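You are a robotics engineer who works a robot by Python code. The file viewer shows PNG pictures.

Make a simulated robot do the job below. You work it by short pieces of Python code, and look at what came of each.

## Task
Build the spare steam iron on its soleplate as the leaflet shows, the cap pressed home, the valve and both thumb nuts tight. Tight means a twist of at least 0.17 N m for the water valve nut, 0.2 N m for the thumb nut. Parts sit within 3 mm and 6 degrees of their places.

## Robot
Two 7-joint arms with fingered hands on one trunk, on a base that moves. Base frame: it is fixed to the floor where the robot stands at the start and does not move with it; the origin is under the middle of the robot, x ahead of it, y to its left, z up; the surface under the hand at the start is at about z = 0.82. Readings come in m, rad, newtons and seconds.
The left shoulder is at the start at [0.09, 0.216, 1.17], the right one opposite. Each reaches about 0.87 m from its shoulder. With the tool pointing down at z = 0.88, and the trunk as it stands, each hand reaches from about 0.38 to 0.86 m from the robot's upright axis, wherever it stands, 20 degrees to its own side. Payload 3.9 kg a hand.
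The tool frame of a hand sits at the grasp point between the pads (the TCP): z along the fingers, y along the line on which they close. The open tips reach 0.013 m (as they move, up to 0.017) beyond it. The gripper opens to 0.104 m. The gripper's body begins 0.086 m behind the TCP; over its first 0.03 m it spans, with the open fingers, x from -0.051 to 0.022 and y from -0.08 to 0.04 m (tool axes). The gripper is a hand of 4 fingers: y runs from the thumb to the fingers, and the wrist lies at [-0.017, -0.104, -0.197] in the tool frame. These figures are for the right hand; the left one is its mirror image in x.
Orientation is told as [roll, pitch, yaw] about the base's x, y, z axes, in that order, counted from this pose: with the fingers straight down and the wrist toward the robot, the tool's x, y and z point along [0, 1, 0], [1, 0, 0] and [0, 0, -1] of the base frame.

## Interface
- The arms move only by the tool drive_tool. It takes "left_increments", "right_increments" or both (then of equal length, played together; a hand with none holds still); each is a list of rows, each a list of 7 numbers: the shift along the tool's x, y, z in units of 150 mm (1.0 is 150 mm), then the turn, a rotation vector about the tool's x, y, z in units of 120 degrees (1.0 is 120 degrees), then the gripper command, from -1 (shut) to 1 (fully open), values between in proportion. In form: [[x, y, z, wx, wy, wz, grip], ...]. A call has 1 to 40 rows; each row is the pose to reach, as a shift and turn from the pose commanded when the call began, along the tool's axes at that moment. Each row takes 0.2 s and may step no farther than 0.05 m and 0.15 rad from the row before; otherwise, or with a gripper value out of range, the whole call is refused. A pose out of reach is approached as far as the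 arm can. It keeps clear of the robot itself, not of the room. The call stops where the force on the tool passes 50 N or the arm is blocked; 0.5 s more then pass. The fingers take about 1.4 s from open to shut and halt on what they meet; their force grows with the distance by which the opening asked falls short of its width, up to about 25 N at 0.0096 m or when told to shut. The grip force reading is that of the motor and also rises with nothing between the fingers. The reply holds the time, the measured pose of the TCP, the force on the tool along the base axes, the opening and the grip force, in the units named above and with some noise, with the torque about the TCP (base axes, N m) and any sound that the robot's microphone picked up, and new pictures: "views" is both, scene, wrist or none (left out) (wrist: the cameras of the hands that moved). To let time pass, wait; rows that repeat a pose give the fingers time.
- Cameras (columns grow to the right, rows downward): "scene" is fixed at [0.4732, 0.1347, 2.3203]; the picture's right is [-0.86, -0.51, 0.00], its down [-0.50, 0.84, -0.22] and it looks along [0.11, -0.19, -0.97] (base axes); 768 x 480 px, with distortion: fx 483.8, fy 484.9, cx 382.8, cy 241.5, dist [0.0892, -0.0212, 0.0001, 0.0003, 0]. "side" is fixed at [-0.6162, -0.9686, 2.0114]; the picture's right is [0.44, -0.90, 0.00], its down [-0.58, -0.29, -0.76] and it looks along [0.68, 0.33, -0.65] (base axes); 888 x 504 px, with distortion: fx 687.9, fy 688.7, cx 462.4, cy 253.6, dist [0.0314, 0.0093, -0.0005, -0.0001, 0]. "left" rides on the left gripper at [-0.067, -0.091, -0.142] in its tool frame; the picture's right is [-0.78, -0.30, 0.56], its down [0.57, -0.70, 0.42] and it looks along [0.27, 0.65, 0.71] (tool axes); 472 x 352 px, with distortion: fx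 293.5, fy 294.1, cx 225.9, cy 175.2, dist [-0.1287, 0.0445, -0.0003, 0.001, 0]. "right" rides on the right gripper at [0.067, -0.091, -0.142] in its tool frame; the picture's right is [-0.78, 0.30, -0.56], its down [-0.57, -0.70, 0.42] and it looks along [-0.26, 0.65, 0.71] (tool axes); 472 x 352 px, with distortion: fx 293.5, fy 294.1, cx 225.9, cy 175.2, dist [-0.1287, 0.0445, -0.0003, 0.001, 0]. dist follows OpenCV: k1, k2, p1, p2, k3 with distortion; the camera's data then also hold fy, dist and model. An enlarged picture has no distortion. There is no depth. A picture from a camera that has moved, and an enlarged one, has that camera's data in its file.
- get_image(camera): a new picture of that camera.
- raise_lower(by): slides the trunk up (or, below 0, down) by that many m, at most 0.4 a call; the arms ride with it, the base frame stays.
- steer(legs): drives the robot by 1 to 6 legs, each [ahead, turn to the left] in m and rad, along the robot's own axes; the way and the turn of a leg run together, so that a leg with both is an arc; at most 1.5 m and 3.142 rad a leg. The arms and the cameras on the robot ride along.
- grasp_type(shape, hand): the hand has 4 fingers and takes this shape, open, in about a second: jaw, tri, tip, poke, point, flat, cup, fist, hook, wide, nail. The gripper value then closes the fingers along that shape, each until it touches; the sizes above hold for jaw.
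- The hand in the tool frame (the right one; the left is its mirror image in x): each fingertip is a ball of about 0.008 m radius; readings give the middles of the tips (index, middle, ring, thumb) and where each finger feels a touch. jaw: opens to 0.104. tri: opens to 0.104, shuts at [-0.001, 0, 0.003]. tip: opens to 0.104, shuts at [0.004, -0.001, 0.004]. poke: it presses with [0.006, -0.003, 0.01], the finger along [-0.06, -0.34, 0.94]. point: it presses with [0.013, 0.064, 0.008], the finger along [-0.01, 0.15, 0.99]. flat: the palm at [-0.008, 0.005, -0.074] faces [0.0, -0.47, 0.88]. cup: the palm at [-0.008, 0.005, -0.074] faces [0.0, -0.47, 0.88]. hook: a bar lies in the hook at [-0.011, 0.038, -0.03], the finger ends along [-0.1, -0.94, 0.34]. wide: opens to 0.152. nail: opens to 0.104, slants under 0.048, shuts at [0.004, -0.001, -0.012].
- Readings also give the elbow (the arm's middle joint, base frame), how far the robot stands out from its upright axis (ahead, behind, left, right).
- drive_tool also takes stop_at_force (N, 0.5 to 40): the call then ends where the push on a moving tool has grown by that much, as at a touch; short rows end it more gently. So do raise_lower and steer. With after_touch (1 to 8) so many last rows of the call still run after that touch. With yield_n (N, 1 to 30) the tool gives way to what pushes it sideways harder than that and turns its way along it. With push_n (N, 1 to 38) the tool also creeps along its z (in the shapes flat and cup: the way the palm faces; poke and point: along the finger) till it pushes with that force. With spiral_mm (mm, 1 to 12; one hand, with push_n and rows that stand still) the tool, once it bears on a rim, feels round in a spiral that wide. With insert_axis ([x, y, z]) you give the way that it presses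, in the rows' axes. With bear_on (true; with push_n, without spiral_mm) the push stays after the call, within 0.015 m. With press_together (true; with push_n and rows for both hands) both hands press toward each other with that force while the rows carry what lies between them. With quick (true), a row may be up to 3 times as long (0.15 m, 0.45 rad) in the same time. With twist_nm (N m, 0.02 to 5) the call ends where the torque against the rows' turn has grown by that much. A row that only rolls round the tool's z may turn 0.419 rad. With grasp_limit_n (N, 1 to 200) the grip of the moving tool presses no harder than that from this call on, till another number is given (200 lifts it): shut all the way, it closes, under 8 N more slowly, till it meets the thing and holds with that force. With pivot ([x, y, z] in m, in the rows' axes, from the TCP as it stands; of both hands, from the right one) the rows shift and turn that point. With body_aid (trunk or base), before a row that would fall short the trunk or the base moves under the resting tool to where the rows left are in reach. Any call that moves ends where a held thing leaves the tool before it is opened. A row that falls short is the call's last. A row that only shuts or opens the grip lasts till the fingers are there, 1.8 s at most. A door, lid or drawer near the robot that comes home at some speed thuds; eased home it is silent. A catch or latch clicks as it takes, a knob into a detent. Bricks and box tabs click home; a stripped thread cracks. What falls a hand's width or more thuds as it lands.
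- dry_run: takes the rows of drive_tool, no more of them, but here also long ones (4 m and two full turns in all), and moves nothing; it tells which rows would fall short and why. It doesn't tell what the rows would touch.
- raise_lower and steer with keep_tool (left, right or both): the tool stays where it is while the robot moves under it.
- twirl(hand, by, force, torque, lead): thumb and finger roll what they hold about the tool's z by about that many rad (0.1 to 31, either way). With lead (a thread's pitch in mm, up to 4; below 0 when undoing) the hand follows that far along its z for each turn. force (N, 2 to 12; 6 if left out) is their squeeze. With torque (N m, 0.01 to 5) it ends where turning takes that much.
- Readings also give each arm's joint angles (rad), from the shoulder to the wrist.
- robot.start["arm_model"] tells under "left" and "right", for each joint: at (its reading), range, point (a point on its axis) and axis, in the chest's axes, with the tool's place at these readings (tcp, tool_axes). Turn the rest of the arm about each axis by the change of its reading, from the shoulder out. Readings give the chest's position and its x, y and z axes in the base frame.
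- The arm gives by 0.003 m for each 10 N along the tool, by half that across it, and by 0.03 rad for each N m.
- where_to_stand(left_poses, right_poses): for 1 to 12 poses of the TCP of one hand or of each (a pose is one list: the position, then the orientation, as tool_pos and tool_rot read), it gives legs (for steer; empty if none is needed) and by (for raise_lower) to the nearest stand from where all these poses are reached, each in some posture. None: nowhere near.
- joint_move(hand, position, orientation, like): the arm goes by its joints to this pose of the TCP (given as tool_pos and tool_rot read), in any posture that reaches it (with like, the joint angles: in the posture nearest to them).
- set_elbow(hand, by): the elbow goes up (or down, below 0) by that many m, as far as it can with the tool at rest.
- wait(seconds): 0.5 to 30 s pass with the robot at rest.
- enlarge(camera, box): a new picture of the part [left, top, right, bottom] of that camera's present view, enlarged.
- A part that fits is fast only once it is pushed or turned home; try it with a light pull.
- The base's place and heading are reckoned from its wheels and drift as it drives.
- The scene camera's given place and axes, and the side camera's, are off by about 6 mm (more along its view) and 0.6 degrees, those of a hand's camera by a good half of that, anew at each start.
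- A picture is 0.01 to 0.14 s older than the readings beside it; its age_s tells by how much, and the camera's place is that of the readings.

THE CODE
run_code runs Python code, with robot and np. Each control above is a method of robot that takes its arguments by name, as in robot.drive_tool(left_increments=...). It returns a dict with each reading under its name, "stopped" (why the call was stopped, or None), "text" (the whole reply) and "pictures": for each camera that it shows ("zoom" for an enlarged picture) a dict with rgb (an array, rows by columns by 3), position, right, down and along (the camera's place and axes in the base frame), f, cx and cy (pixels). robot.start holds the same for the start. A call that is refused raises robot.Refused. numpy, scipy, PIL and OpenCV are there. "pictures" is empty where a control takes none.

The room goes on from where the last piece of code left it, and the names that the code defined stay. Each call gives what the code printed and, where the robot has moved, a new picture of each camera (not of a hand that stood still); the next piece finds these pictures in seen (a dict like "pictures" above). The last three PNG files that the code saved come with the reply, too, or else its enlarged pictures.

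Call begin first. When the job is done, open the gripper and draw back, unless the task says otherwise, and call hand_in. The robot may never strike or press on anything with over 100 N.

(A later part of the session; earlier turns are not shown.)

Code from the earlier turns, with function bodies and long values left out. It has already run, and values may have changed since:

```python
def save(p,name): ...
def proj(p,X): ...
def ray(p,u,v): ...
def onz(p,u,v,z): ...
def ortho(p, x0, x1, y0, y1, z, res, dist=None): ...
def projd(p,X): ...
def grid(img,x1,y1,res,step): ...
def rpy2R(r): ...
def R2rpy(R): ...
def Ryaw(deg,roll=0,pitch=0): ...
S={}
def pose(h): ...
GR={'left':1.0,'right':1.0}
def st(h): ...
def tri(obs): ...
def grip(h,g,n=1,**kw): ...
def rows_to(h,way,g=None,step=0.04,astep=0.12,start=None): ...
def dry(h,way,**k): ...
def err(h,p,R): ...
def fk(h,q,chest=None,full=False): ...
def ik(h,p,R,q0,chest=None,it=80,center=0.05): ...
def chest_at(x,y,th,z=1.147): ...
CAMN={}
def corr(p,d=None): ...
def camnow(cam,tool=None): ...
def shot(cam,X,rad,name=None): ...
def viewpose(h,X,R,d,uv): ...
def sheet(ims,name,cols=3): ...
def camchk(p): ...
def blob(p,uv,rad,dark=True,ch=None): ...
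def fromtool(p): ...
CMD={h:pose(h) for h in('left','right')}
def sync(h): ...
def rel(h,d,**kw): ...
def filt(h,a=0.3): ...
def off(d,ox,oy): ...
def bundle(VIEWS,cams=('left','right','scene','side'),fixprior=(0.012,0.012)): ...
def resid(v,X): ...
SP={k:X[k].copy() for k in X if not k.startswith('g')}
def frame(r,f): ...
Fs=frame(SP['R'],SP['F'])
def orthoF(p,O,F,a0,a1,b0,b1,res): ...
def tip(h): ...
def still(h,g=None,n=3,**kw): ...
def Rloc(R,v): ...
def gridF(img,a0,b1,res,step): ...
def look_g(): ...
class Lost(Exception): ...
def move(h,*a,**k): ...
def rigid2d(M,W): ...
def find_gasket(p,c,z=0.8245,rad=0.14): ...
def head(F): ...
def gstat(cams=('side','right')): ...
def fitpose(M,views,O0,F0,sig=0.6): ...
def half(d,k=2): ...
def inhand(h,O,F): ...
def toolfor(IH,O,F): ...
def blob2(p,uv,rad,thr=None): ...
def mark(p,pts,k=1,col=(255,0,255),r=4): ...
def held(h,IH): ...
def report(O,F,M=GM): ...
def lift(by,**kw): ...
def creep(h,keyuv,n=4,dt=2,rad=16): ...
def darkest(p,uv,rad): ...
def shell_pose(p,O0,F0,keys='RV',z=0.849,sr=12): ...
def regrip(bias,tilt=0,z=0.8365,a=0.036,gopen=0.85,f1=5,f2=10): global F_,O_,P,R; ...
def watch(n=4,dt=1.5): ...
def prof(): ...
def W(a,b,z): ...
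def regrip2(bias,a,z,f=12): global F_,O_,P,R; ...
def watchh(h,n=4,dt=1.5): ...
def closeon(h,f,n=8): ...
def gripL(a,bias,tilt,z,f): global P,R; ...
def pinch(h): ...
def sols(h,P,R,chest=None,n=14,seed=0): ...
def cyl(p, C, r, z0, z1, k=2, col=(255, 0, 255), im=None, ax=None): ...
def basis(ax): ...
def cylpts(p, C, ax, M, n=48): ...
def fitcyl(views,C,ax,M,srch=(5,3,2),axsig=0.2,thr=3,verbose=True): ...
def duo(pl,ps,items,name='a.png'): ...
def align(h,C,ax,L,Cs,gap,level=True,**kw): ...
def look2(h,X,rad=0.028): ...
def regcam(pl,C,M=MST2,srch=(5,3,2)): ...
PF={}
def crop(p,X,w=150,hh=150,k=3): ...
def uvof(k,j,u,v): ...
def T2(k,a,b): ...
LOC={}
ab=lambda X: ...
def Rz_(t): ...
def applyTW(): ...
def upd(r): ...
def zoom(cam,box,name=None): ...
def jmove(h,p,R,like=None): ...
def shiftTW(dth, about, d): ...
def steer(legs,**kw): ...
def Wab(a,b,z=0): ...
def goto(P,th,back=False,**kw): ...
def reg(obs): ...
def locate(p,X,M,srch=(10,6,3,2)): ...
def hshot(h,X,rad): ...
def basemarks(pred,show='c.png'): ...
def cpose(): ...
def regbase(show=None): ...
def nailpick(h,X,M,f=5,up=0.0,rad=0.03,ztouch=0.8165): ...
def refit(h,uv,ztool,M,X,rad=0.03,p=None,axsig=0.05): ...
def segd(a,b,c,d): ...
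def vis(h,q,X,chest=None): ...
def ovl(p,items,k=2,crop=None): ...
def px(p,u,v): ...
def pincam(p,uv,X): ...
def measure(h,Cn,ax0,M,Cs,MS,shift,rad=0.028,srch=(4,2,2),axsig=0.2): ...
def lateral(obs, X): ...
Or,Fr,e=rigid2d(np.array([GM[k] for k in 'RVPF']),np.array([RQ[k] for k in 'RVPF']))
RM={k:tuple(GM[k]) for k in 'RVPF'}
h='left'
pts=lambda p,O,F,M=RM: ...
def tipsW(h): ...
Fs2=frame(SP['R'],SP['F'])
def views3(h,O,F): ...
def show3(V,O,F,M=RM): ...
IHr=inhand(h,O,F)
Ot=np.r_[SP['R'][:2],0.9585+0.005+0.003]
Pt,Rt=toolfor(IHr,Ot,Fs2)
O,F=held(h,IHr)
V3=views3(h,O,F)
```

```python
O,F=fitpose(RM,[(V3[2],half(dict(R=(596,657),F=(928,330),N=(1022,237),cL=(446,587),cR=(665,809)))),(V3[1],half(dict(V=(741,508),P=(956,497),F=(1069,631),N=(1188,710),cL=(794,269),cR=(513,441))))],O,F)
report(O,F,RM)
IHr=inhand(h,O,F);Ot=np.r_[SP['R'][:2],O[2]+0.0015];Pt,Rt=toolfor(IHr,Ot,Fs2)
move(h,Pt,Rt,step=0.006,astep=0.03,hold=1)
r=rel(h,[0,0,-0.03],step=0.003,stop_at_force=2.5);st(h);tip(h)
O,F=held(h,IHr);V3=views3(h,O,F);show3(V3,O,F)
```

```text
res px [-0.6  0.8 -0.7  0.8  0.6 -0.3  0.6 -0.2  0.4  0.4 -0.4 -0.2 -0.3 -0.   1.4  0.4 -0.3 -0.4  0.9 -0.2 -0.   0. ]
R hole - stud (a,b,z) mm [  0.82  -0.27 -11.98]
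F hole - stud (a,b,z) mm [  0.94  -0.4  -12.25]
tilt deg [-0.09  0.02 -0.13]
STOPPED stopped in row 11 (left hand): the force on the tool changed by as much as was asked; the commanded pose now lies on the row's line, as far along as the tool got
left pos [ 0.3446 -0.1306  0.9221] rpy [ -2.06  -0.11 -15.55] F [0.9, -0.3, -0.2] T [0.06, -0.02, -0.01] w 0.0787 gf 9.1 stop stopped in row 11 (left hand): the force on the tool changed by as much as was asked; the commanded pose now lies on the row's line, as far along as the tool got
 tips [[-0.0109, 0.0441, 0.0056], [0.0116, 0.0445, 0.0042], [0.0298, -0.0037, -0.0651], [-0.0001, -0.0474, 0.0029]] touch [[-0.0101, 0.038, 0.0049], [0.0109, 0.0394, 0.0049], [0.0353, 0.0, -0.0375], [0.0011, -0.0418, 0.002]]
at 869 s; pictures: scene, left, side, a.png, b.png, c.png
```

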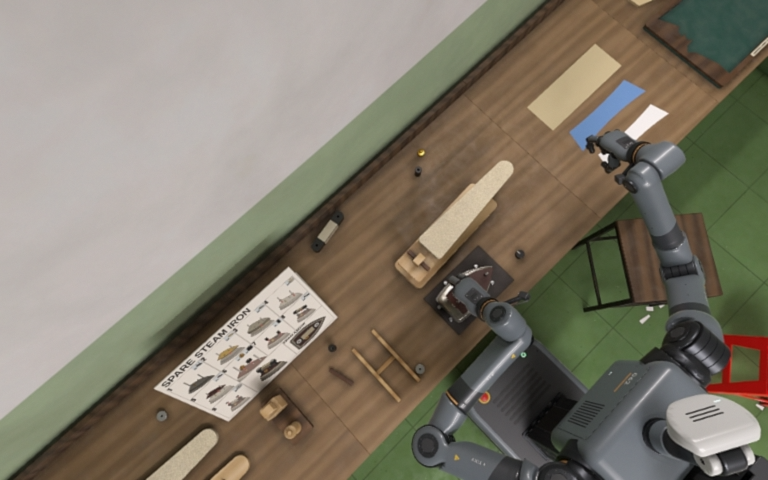

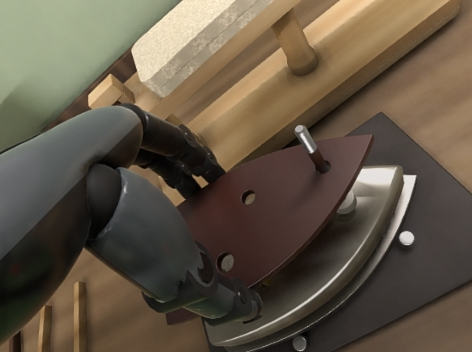

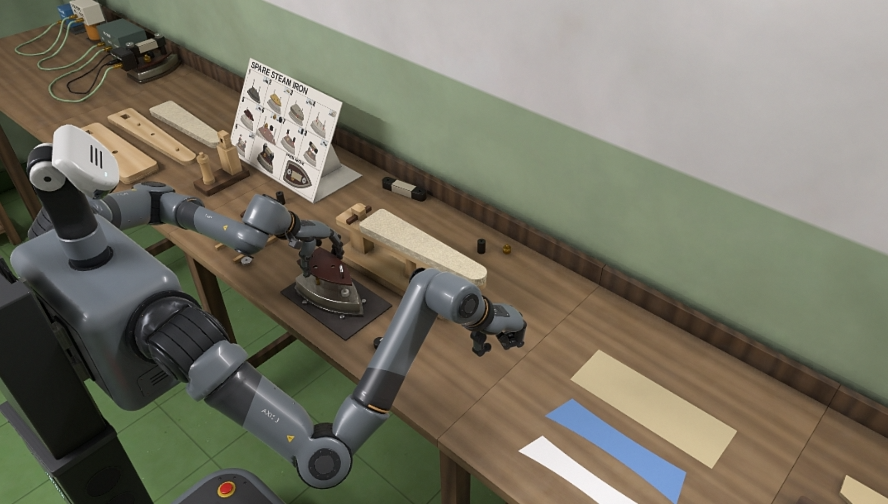

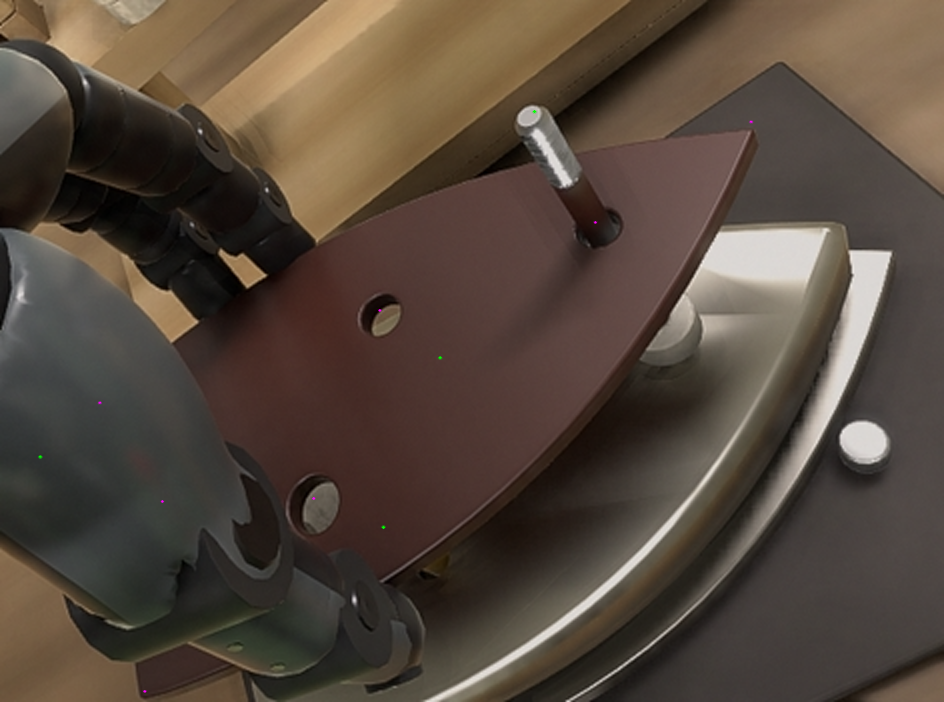

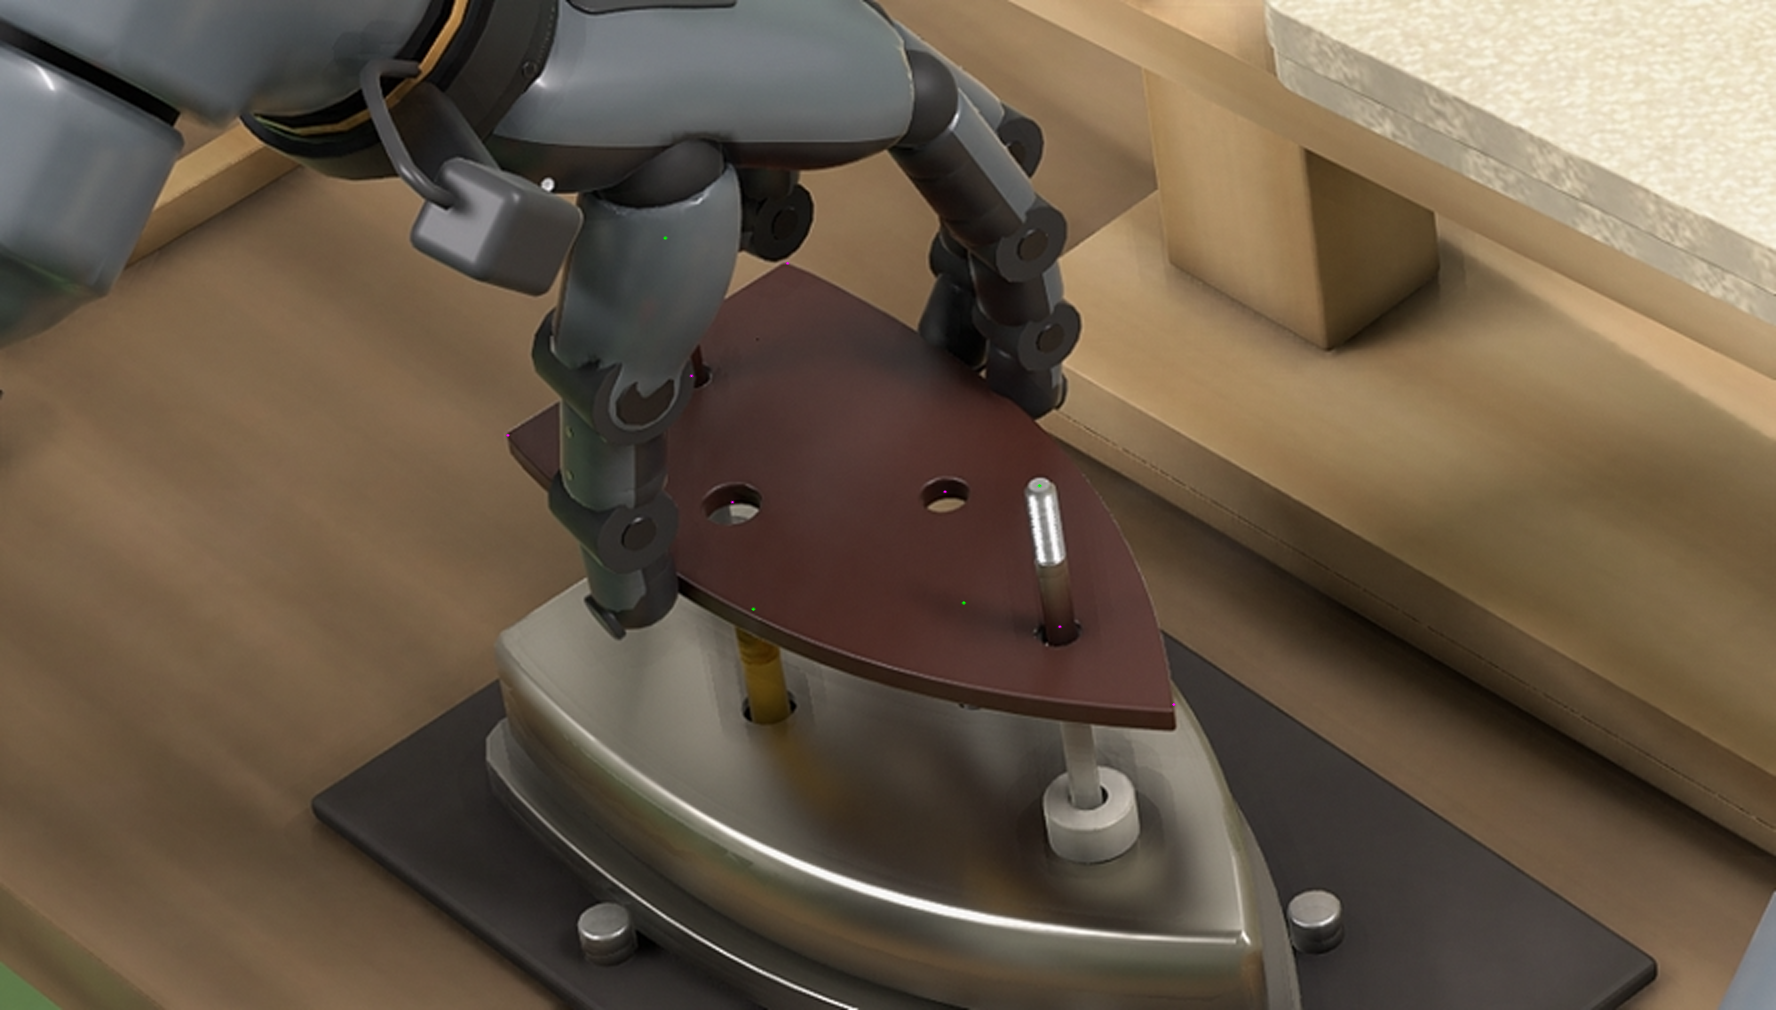

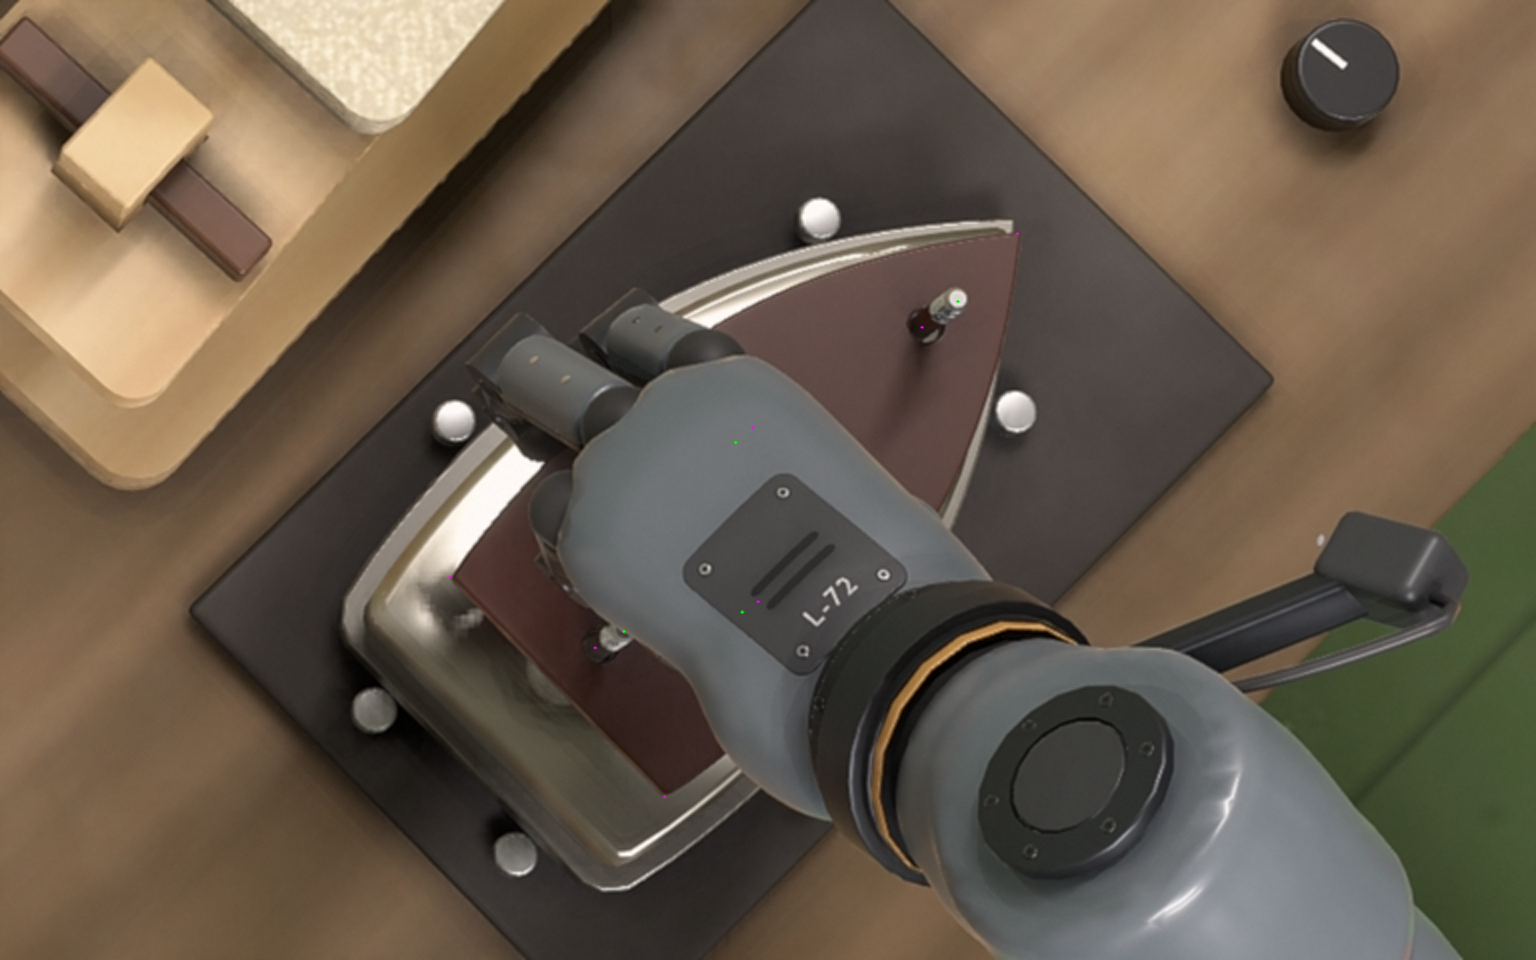

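```python
rel(h,[0,0,0.0008])
r=still(h,g=0.85,n=5);print(r['text'][-300:]);st(h)
rel(h,[0,0,0.075],step=0.02)
move(h,[0.40,0.06,1.02],Ryaw(-25),check=True)
O=np.r_[SP['R'][:2],0.8815];V3=(hshot(h,O+Fs@[0.05,0,0],0.08),shot('side',O+Fs@[0.05,0,0.02],0.02),shot('scene',O+Fs@[0.05,0,0],0.02));show3(V3,O,Fs2)
```

```text
the tool's z of: [4.363, -1.396]
trunk travel left (down, up): [-0.613, 0.327]
robot x, y, heading: [-0.1383, -0.0053, -0.271]
stands out: [0.582, 0.236, 0.418, 0.58]
chest position: [-0.1418, -0.0069, 1.1603]
chest axes: [[0.9634, -0.2682, 0.0001], [0.2682, 0.9634, 0.001], [-0.0004, -0.0009, 1.0]]
left pos [ 0.3424 -0.1337  0.924 ] rpy [ -1.78  -0.29 -15.55] F [-0.7, -3.9, 1.8] T [0.21, -0.07, -0.04] w 0.0929 gf 0.0 stop None
off by [-4.12 -2.1   0.2 ]
at 875 s; pictures: scene, left, side, a.png, b.png, c.png
```

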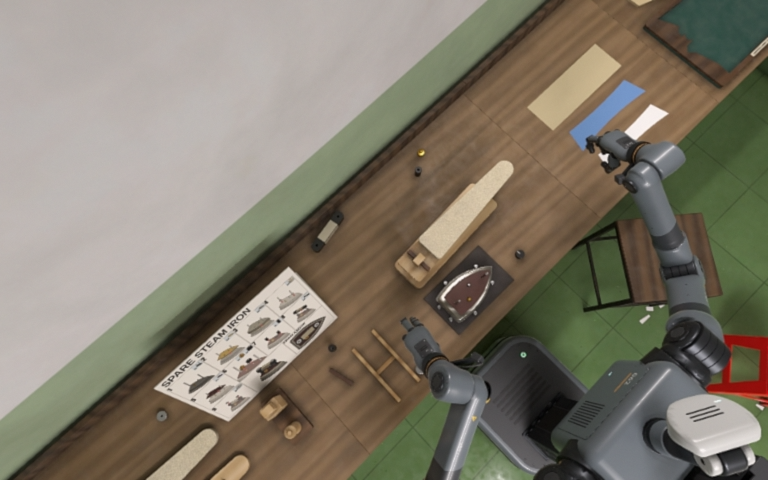

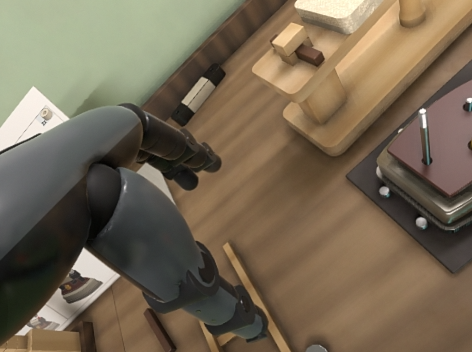

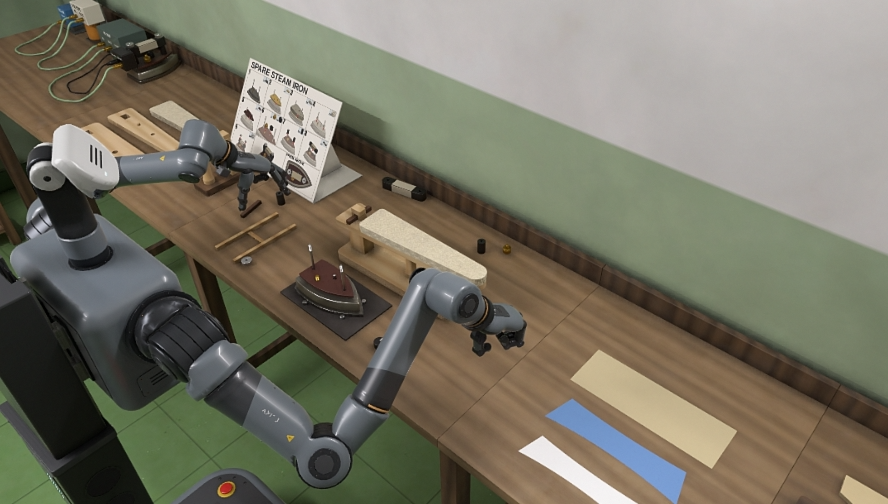

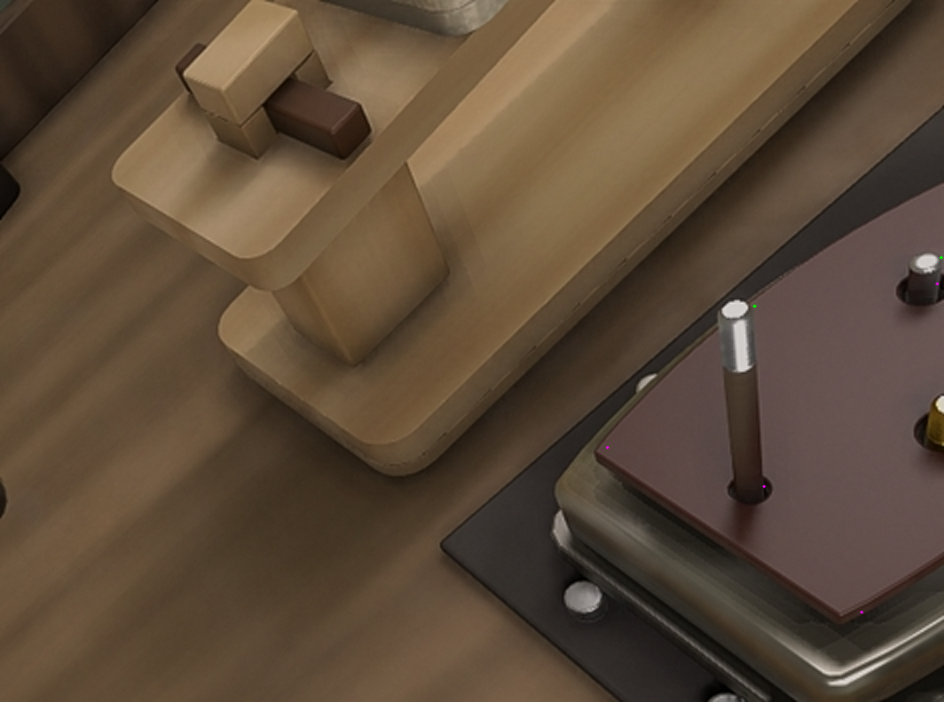

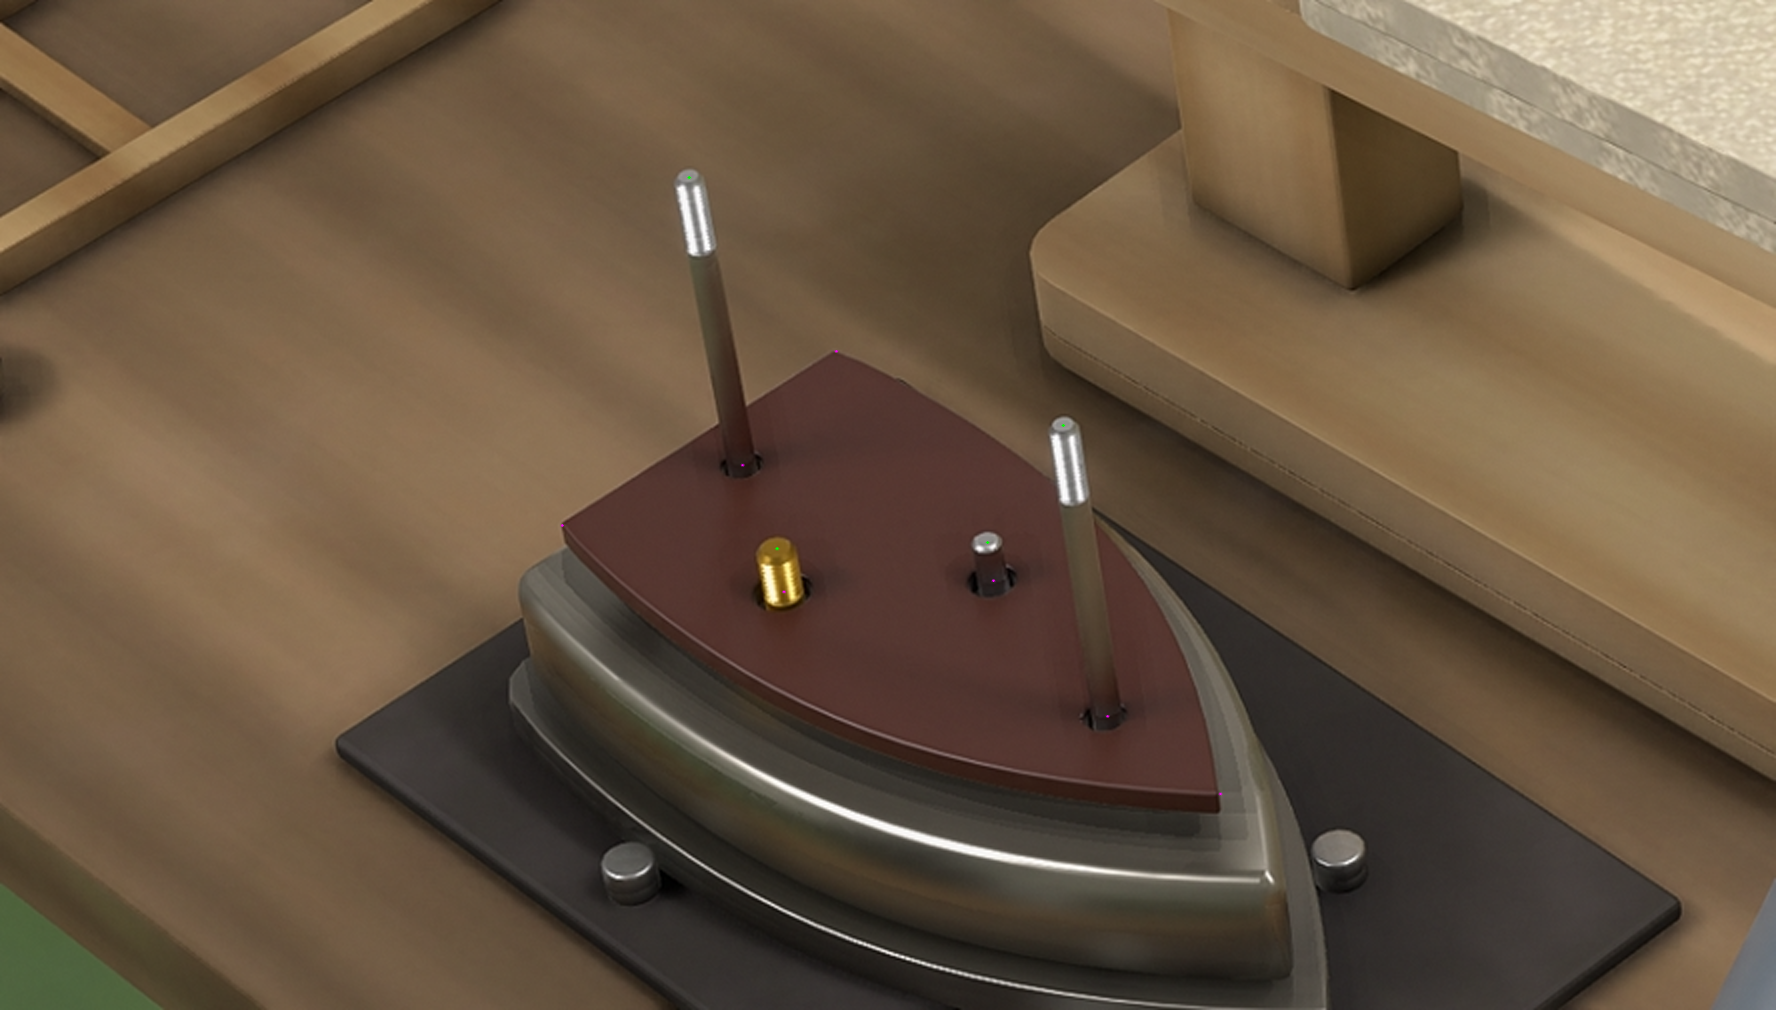

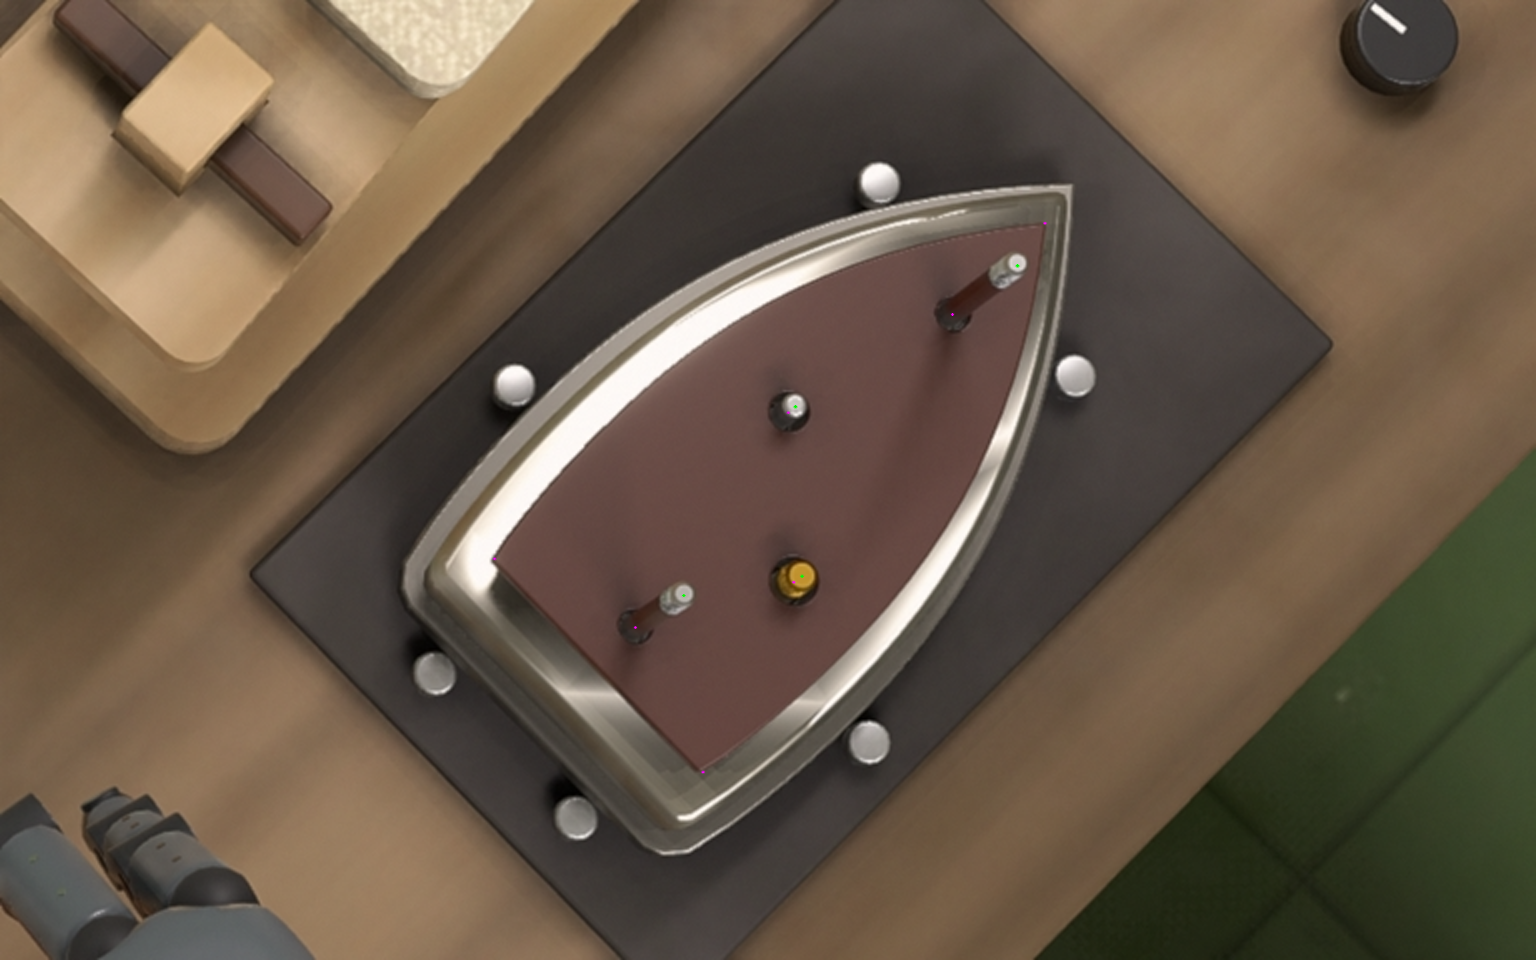

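```python
def onb(p,u,v,b):
    d=ray(p,u,v);t=(b-(p['position']-SP['R'])@Fs[:,1])/(d@Fs[:,1]);return p['position']+t*d
for uv in [(135,0),(640,250)]: print('rail top',onb(PF['handle'][1],*uvof('handle',1,*uv),0.474).round(3))
def boxd(P,lo,hi):
    q=np.c_[(P[:,:2]-SP['R'][:2])@Fs[:2,:2],P[:,2]];return np.linalg.norm(np.maximum(0,np.maximum(np.array(lo)-q,q-np.array(hi))),axis=1).min()
BOX={'board':([-0.05,0.116,0.8],[0.39,0.22,0.975]),'studs':([0,-0.003,0.8],[0.112,0.003,0.96]),'table':([-2,-0.128,0.7],[2,0.5,0.821]),'leaflet':([-0.77,0.24,0.8],[-0.285,0.45,1.11])}
def clr(h,q,chest=None):
    p,R,pts,_=fk(h,np.array(q),chest,True);t=np.linspace(0,1,15)[:,None]
    A=np.vstack([pts[i]+(pts[j]-pts[i])*t for i,j in[(1,3),(3,5),(5,6)]]);cam=(p+R@CAMN[h][0])[None]
    return {k:(round(boxd(A,*v),3),round(boxd(cam,*v),3)) for k,v in BOX.items()}
c=cpose();Pf=c[:2]+0.19*np.array([np.cos(c[2]),np.sin(c[2])])
for zc in(1.163,1.25):
  ch=chest_at(Pf[0],Pf[1],c[2],zc)
  for y in(-45,-20):
    print(zc,y)
    for q,m,el in sols('right',np.r_[LOC['valve'][:2],0.835],Ryaw(y),ch,n=6): print('      ',q.round(2),{k:tuple(map(float,v)) for k,v in clr('right',q,ch).items() if k in('board','studs')})
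h='right';upd(robot.grasp_type(shape='tip',hand=h));GR[h]=1
still(h,g=-0.35,n=5,grasp_limit_n=200);st(h);tip(h)
ps=shot('side',pose(h)[0]+[0,0,0.03],0.02,'a.png')
```

```text
rail top [ 0.868 -0.016  0.875]
rail top [ 0.822 -0.183  0.879]
1.163 -45
  m 0.88 [ 1.43  0.81 -1.69  0.98 -1.94  0.91 -1.89] elbow [ 0.29 -0.47  1.18]
  m 0.79 [ 0.97  0.73 -1.08  1.28  0.58 -1.22  1.38] elbow [ 0.26 -0.48  1.06]
  m 0.69 [ 0.78  0.48 -0.62  1.2   0.24 -1.32  1.12] elbow [ 0.25 -0.43  1.  ]
       [ 1.43  0.81 -1.69  0.98 -1.94  0.91 -1.89] {'board': (0.096, 0.152), 'studs': (0.302, 0.375)}
       [ 0.97  0.73 -1.08  1.28  0.58 -1.22  1.38] {'board': (0.067, 0.152), 'studs': (0.273, 0.375)}
       [ 0.78  0.48 -0.62  1.2   0.24 -1.32  1.12] {'board': (0.037, 0.152), 'studs': (0.228, 0.375)}
1.163 -20
  m 1.07 [ 0.95  0.85 -1.1   1.35  0.75 -0.94  0.96] elbow [ 0.24 -0.5   1.08]
  m 0.91 [ 0.75  0.63 -0.67  1.3   0.52 -1.1   0.71] elbow [ 0.23 -0.47  1.01]
  m 0.52 [ 1.32  0.92 -1.57  1.01 -1.78  0.67 -2.48] elbow [ 0.27 -0.5   1.16]
       [ 0.95  0.85 -1.1   1.35  0.75 -0.94  0.96] {'board': (0.069, 0.113), 'studs': (0.3, 0.342)}
       [ 0.75  0.63 -0.67  1.3   0.52 -1.1   0.71] {'board': (0.045, 0.113), 'studs': (0.265, 0.342)}
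       [ 1.32  0.92 -1.57  1.01 -1.78  0.67 -2.48] {'board': (0.09, 0.113), 'studs': (0.32, 0.342)}
1.25 -45
  m 0.96 [ 0.89  0.59 -1.12  1.05  0.48 -1.05  1.41] elbow [ 0.26 -0.45  1.11]
  m 0.77 [ 0.73  0.37 -0.64  0.97  0.14 -1.11  1.15] elbow [ 0.25 -0.4   1.07]
  m 0.73 [ 1.3   0.65 -1.72  0.76 -1.97  0.78 -1.88] elbow [ 0.31 -0.44  1.21]
       [ 0.89  0.59 -1.12  1.05  0.48 -1.05  1.41] {'board': (0.081, 0.152), 'studs': (0.268, 0.375)}
       [ 0.73  0.37 -0.64  0.97  0.14 -1.11  1.15] {'board': (0.066, 0.152), 'studs': (0.224, 0.375)}
       [ 1.3   0.65 -1.72  0.76 -1.97  0.78 -1.88] {'board': (0.102, 0.152), 'studs': (0.303, 0.375)}
1.25 -20
  m 1.10 [ 0.9   0.72 -1.19  1.14  0.68 -0.76  1.  ] elbow [ 0.24 -0.48  1.13]
  m 0.89 [ 0.7   0.49 -0.66  1.07  0.41 -0.91  0.68] elbow [ 0.23 -0.43  1.07]
  m 0.48 [ 1.2   0.76 -1.6   0.8  -1.77  0.53 -2.52] elbow [ 0.28 -0.47  1.2 ]
  m 0.06 [ 1.24 -0.34  1.85  1.15  2.44  0.72  2.22] elbow [ 0.32 -0.23  1.13]
       [ 0.9   0.72 -1.19  1.14  0.68 -0.76  1.  ] {'board': (0.082, 0.113), 'studs': (0.3, 0.342)}
       [ 0.7   0.49 -0.66  1.07  0.41 -0.91  0.68] {'board': (0.068, 0.113), 'studs': (0.256, 0.342)}
       [ 1.2   0.76 -1.6   0.8  -1.77  0.53 -2.52] {'board': (0.096, 0.113), 'studs': (0.32, 0.342)}
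       [ 1.24 -0.34  1.85  1.15  2.44  0.72  2.22] {'board': (0.083, 0.113), 'studs': (0.174, 0.342)}
right pos [ 0.2182 -0.6393  1.0011] rpy [  0.23   0.11 -34.97] F [0.4, 0.0, -0.2] T [-0.01, 0.0, -0.01] w 0.0328 gf 0.1 stop None
 tips [[0.0088, 0.0228, 0.0044], [-0.0112, -0.0031, -0.0468], [-0.0299, -0.0062, -0.0534], [-0.0004, -0.0251, 0.0038]] touch None
at 879 s; pictures: scene, side, a.png
```

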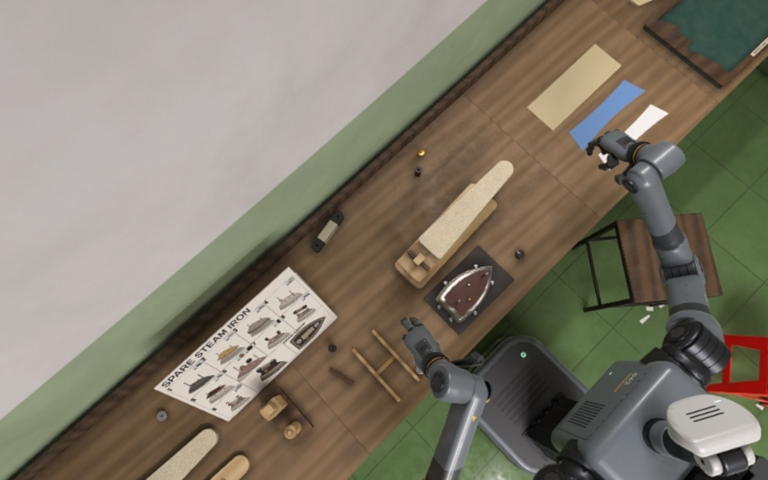

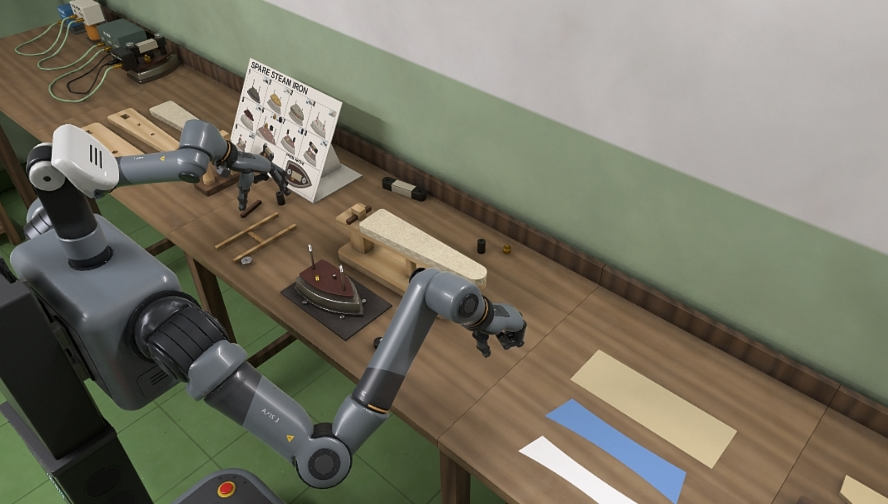

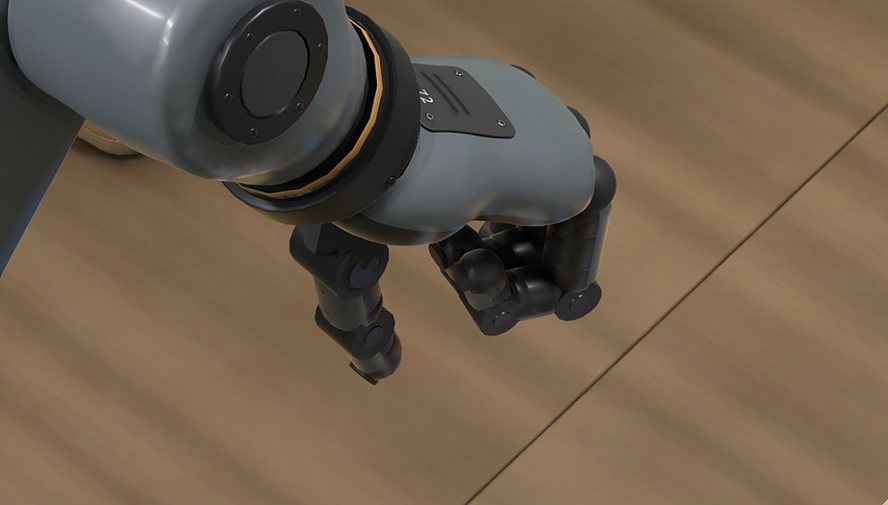

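```python
ims=[]
for hh in('right','left'):
    p,R,pts_,axs=fk(hh,np.array(S[hh+'_joint angles']),None,True);print(hh,S[hh+'_joint angles'],pts_.round(3),axs[5].round(2))
    for cam in('side','scene'):
        z=shot(cam,(pts_[5]*2+pts_[3])/3,0.2)
        im=mark(z,[projd(z,pts_[5]+axs[5]*s) for s in(0.025,0.05,0.075,0.1)],1,(255,0,0),8);im=mark(im,[projd(z,pts_[5]-axs[5]*s) for s in(0.025,0.05,0.075,0.1)],1,(0,0,255),8)
        im=mark(im,[projd(z,pts_[3]+(pts_[5]-pts_[3])*t) for t in np.linspace(0,1,8)],1,(0,255,0),8);ims.append(im)
sheet(ims,'a.png',2)
```

```text
right [0.175, 0.817, 0.398, 1.937, 0.658, -1.665, 0.319] [[-0.116 -0.168  1.16 ]
 [-0.13  -0.236  1.161]
 [-0.134 -0.3    1.102]
 [-0.119 -0.463  0.979]
 [-0.03  -0.504  1.036]
 [ 0.123 -0.594  1.197]
 [ 0.151 -0.613  1.153]] [-0.34 -0.92  0.19]
left [0.503, 1.265, -0.361, 2.424, 0.993, -1.436, 0.915] [[-0.036  0.129  1.16 ]
 [-0.009  0.193  1.163]
 [ 0.035  0.265  1.142]
 [ 0.163  0.418  1.099]
 [ 0.213  0.32   1.126]
 [ 0.306  0.118  1.216]
 [ 0.337  0.105  1.172]] [-0.83 -0.29 -0.48]
at 879 s; pictures: a.png
```

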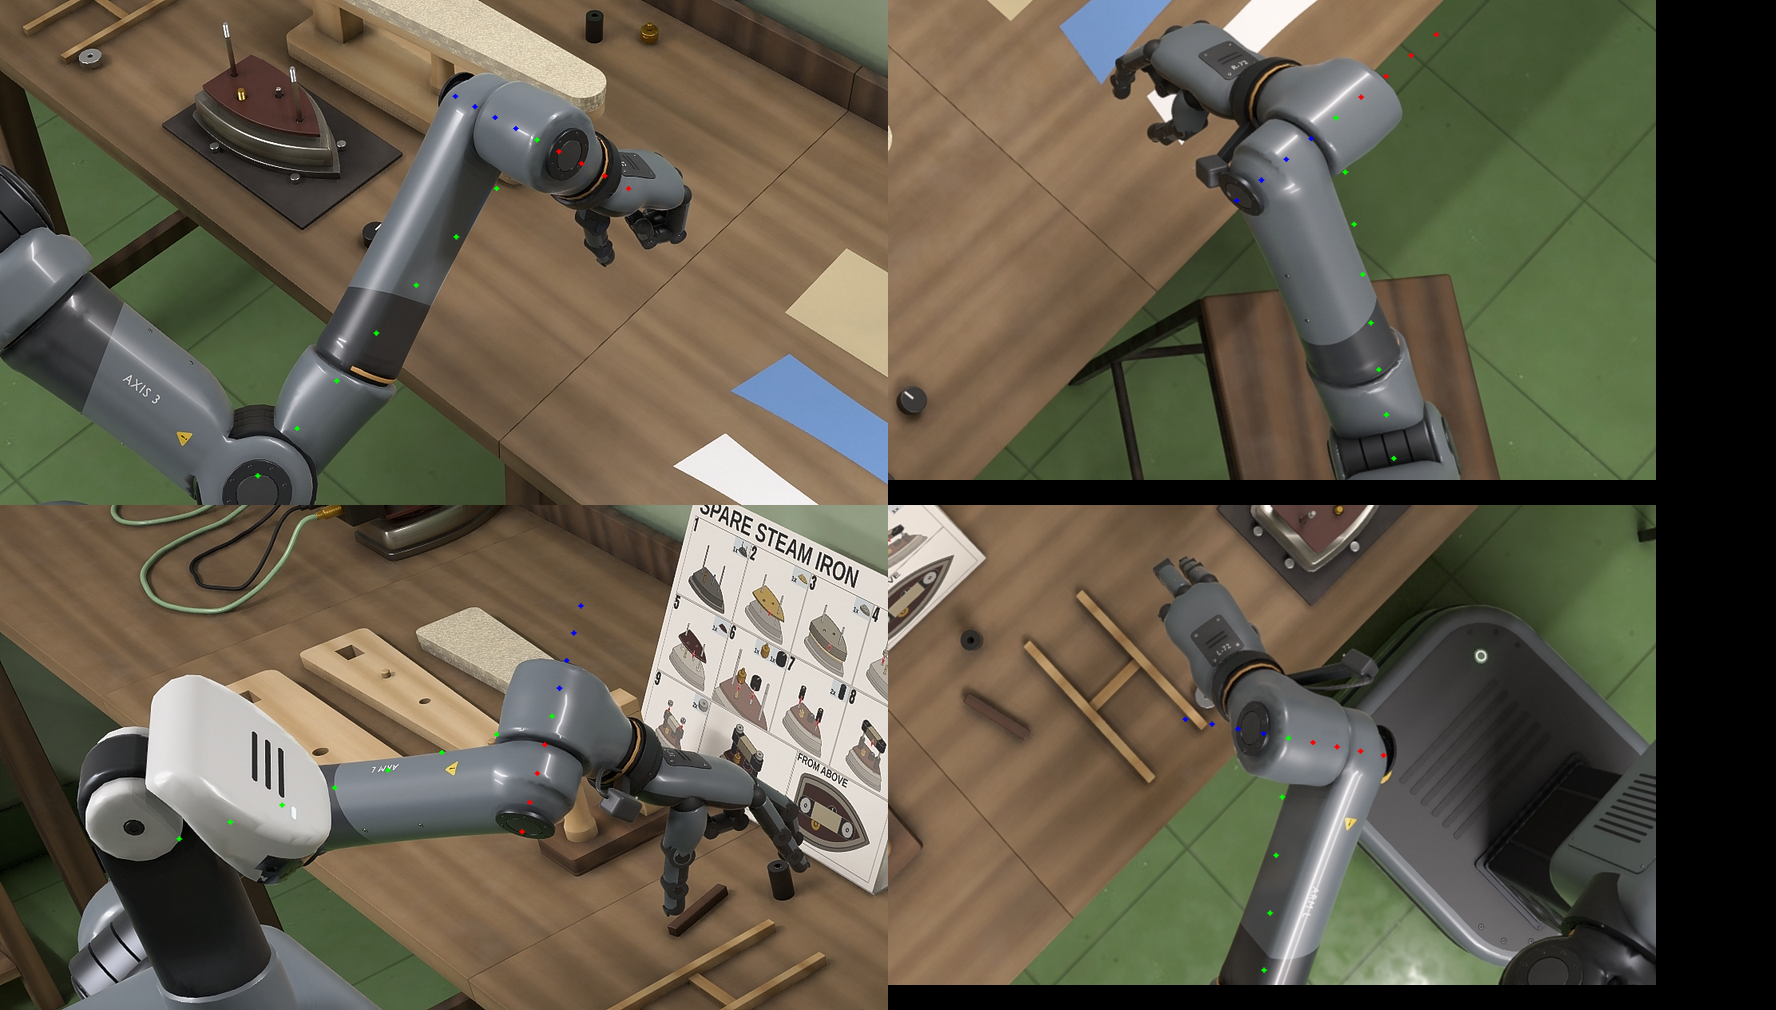

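```python
def clr(h,q,chest=None):
    p,R,pts,axs=fk(h,np.array(q),chest,True);t=np.linspace(0,1,15)[:,None];s=-1 if h=='right' else 1
    e=pts[5]+s*0.068*axs[5];cam=(p+R@CAMN[h][0])[None]
    seg=[(pts[1],pts[3],0.06),(pts[3],pts[4],0.05),(pts[4],e,0.042),(e,pts[5]-s*0.01*axs[5],0.046),(pts[5],pts[6],0.046)]
    return {k:round(float(min([boxd(a+(b-a)*t,*v)-r for a,b,r in seg]+[boxd(cam,*v)-0.028])),3) for k,v in BOX.items()}
import io,contextlib
def qsols(*a,**k):
    with contextlib.redirect_stdout(io.StringIO()): return sols(*a,**k)
for fw in(0.19,0.23):
 Pf=c[:2]+fw*np.array([np.cos(c[2]),np.sin(c[2])])
 for zc in(1.25,1.32):
  ch=chest_at(Pf[0],Pf[1],c[2],zc)
  for y in(-45,-25):
    for q,m,el in qsols('right',np.r_[LOC['valve'][:2],0.835],Ryaw(y),ch,n=8):
        if m>0.3: print(fw,zc,y,'m%.2f'%m,q.round(2),'elz %.2f'%el[2],clr('right',q,ch)['board'])
```

```text
0.19 1.25 -45 m0.96 [ 0.89  0.59 -1.12  1.05  0.48 -1.05  1.41] elz 1.11 -0.004
0.19 1.25 -45 m0.77 [ 0.73  0.37 -0.64  0.97  0.14 -1.11  1.15] elz 1.07 -0.01
0.19 1.25 -45 m0.73 [ 1.3   0.65 -1.72  0.76 -1.97  0.78 -1.88] elz 1.21 0.061
0.19 1.25 -45 m0.50 [ 0.7   0.09 -0.14  0.87 -0.26 -1.08  0.89] elz 1.05 -0.012
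0.19 1.25 -25 m1.09 [ 0.89  0.7  -1.16  1.13  0.61 -0.82  1.09] elz 1.13 -0.002
0.19 1.25 -25 m0.87 [ 0.7   0.47 -0.66  1.06  0.35 -0.95  0.79] elz 1.07 -0.005
0.19 1.25 -25 m0.65 [ 1.24  0.74 -1.64  0.81 -1.84  0.57 -2.35] elz 1.20 0.057
0.19 1.25 -25 m0.58 [ 0.65  0.18 -0.17  0.99  0.02 -0.99  0.48] elz 1.04 -0.004
0.19 1.32 -45 m0.69 [ 0.88  0.42 -1.17  0.73  0.44 -0.85  1.42] elz 1.16 0.002
0.19 1.32 -45 m0.61 [ 0.79  0.28 -0.75  0.64  0.14 -0.88  1.24] elz 1.14 0.001
0.19 1.32 -45 m0.44 [ 0.79  0.04 -0.05  0.51 -0.4  -0.81  1.  ] elz 1.14 0.005
0.19 1.32 -45 m0.37 [ 1.16  0.43 -1.69  0.41 -1.93  0.65 -2.01] elz 1.22 0.062
0.19 1.32 -25 m0.80 [ 0.87  0.53 -1.22  0.84  0.58 -0.65  1.09] elz 1.17 0.002
0.19 1.32 -25 m0.73 [ 0.73  0.36 -0.72  0.77  0.32 -0.73  0.81] elz 1.13 0.005
0.19 1.32 -25 m0.50 [ 0.71  0.1  -0.09  0.67 -0.08 -0.74  0.48] elz 1.12 0.013
0.19 1.32 -25 m0.45 [ 1.1   0.54 -1.59  0.49 -1.75  0.45 -2.54] elz 1.22 0.058
0.23 1.25 -45 m0.87 [ 0.79  0.7  -1.09  1.3   0.42 -1.14  1.48] elz 1.11 -0.005
0.23 1.25 -45 m0.80 [ 0.58  0.41 -0.59  1.22  0.07 -1.21  1.16] elz 1.04 -0.017
0.23 1.25 -45 m0.77 [ 1.32  0.78 -1.74  1.05 -2.09  0.83 -1.68] elz 1.23 0.06
0.23 1.25 -25 m1.12 [ 0.79  0.81 -1.13  1.36  0.52 -0.89  1.18] elz 1.12 -0.004
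0.23 1.25 -25 m0.94 [ 0.56  0.54 -0.63  1.3   0.29 -1.03  0.84] elz 1.05 -0.01
0.23 1.25 -25 m0.85 [ 1.26  0.87 -1.69  1.08 -2.01  0.6  -2.1 ] elz 1.23 0.055
0.23 1.32 -45 m0.96 [ 0.74  0.56 -1.1   1.05  0.32 -0.98  1.5 ] elz 1.15 -0.001
0.23 1.32 -45 m0.76 [ 1.22  0.62 -1.78  0.81 -2.1   0.71 -1.69] elz 1.25 0.06
0.23 1.32 -45 m0.73 [ 0.59  0.33 -0.62  0.97  0.   -1.01  1.21] elz 1.10 -0.005
0.23 1.32 -25 m1.07 [ 0.75  0.67 -1.17  1.12  0.44 -0.74  1.2 ] elz 1.16 -0.001
0.23 1.32 -25 m0.83 [ 0.55  0.43 -0.65  1.06  0.21 -0.84  0.84] elz 1.11 0.0
0.23 1.32 -25 m0.81 [ 1.17  0.71 -1.73  0.85 -2.    0.48 -2.12] elz 1.25 0.055
at 879 s; pictures: none, as the robot has not moved
```

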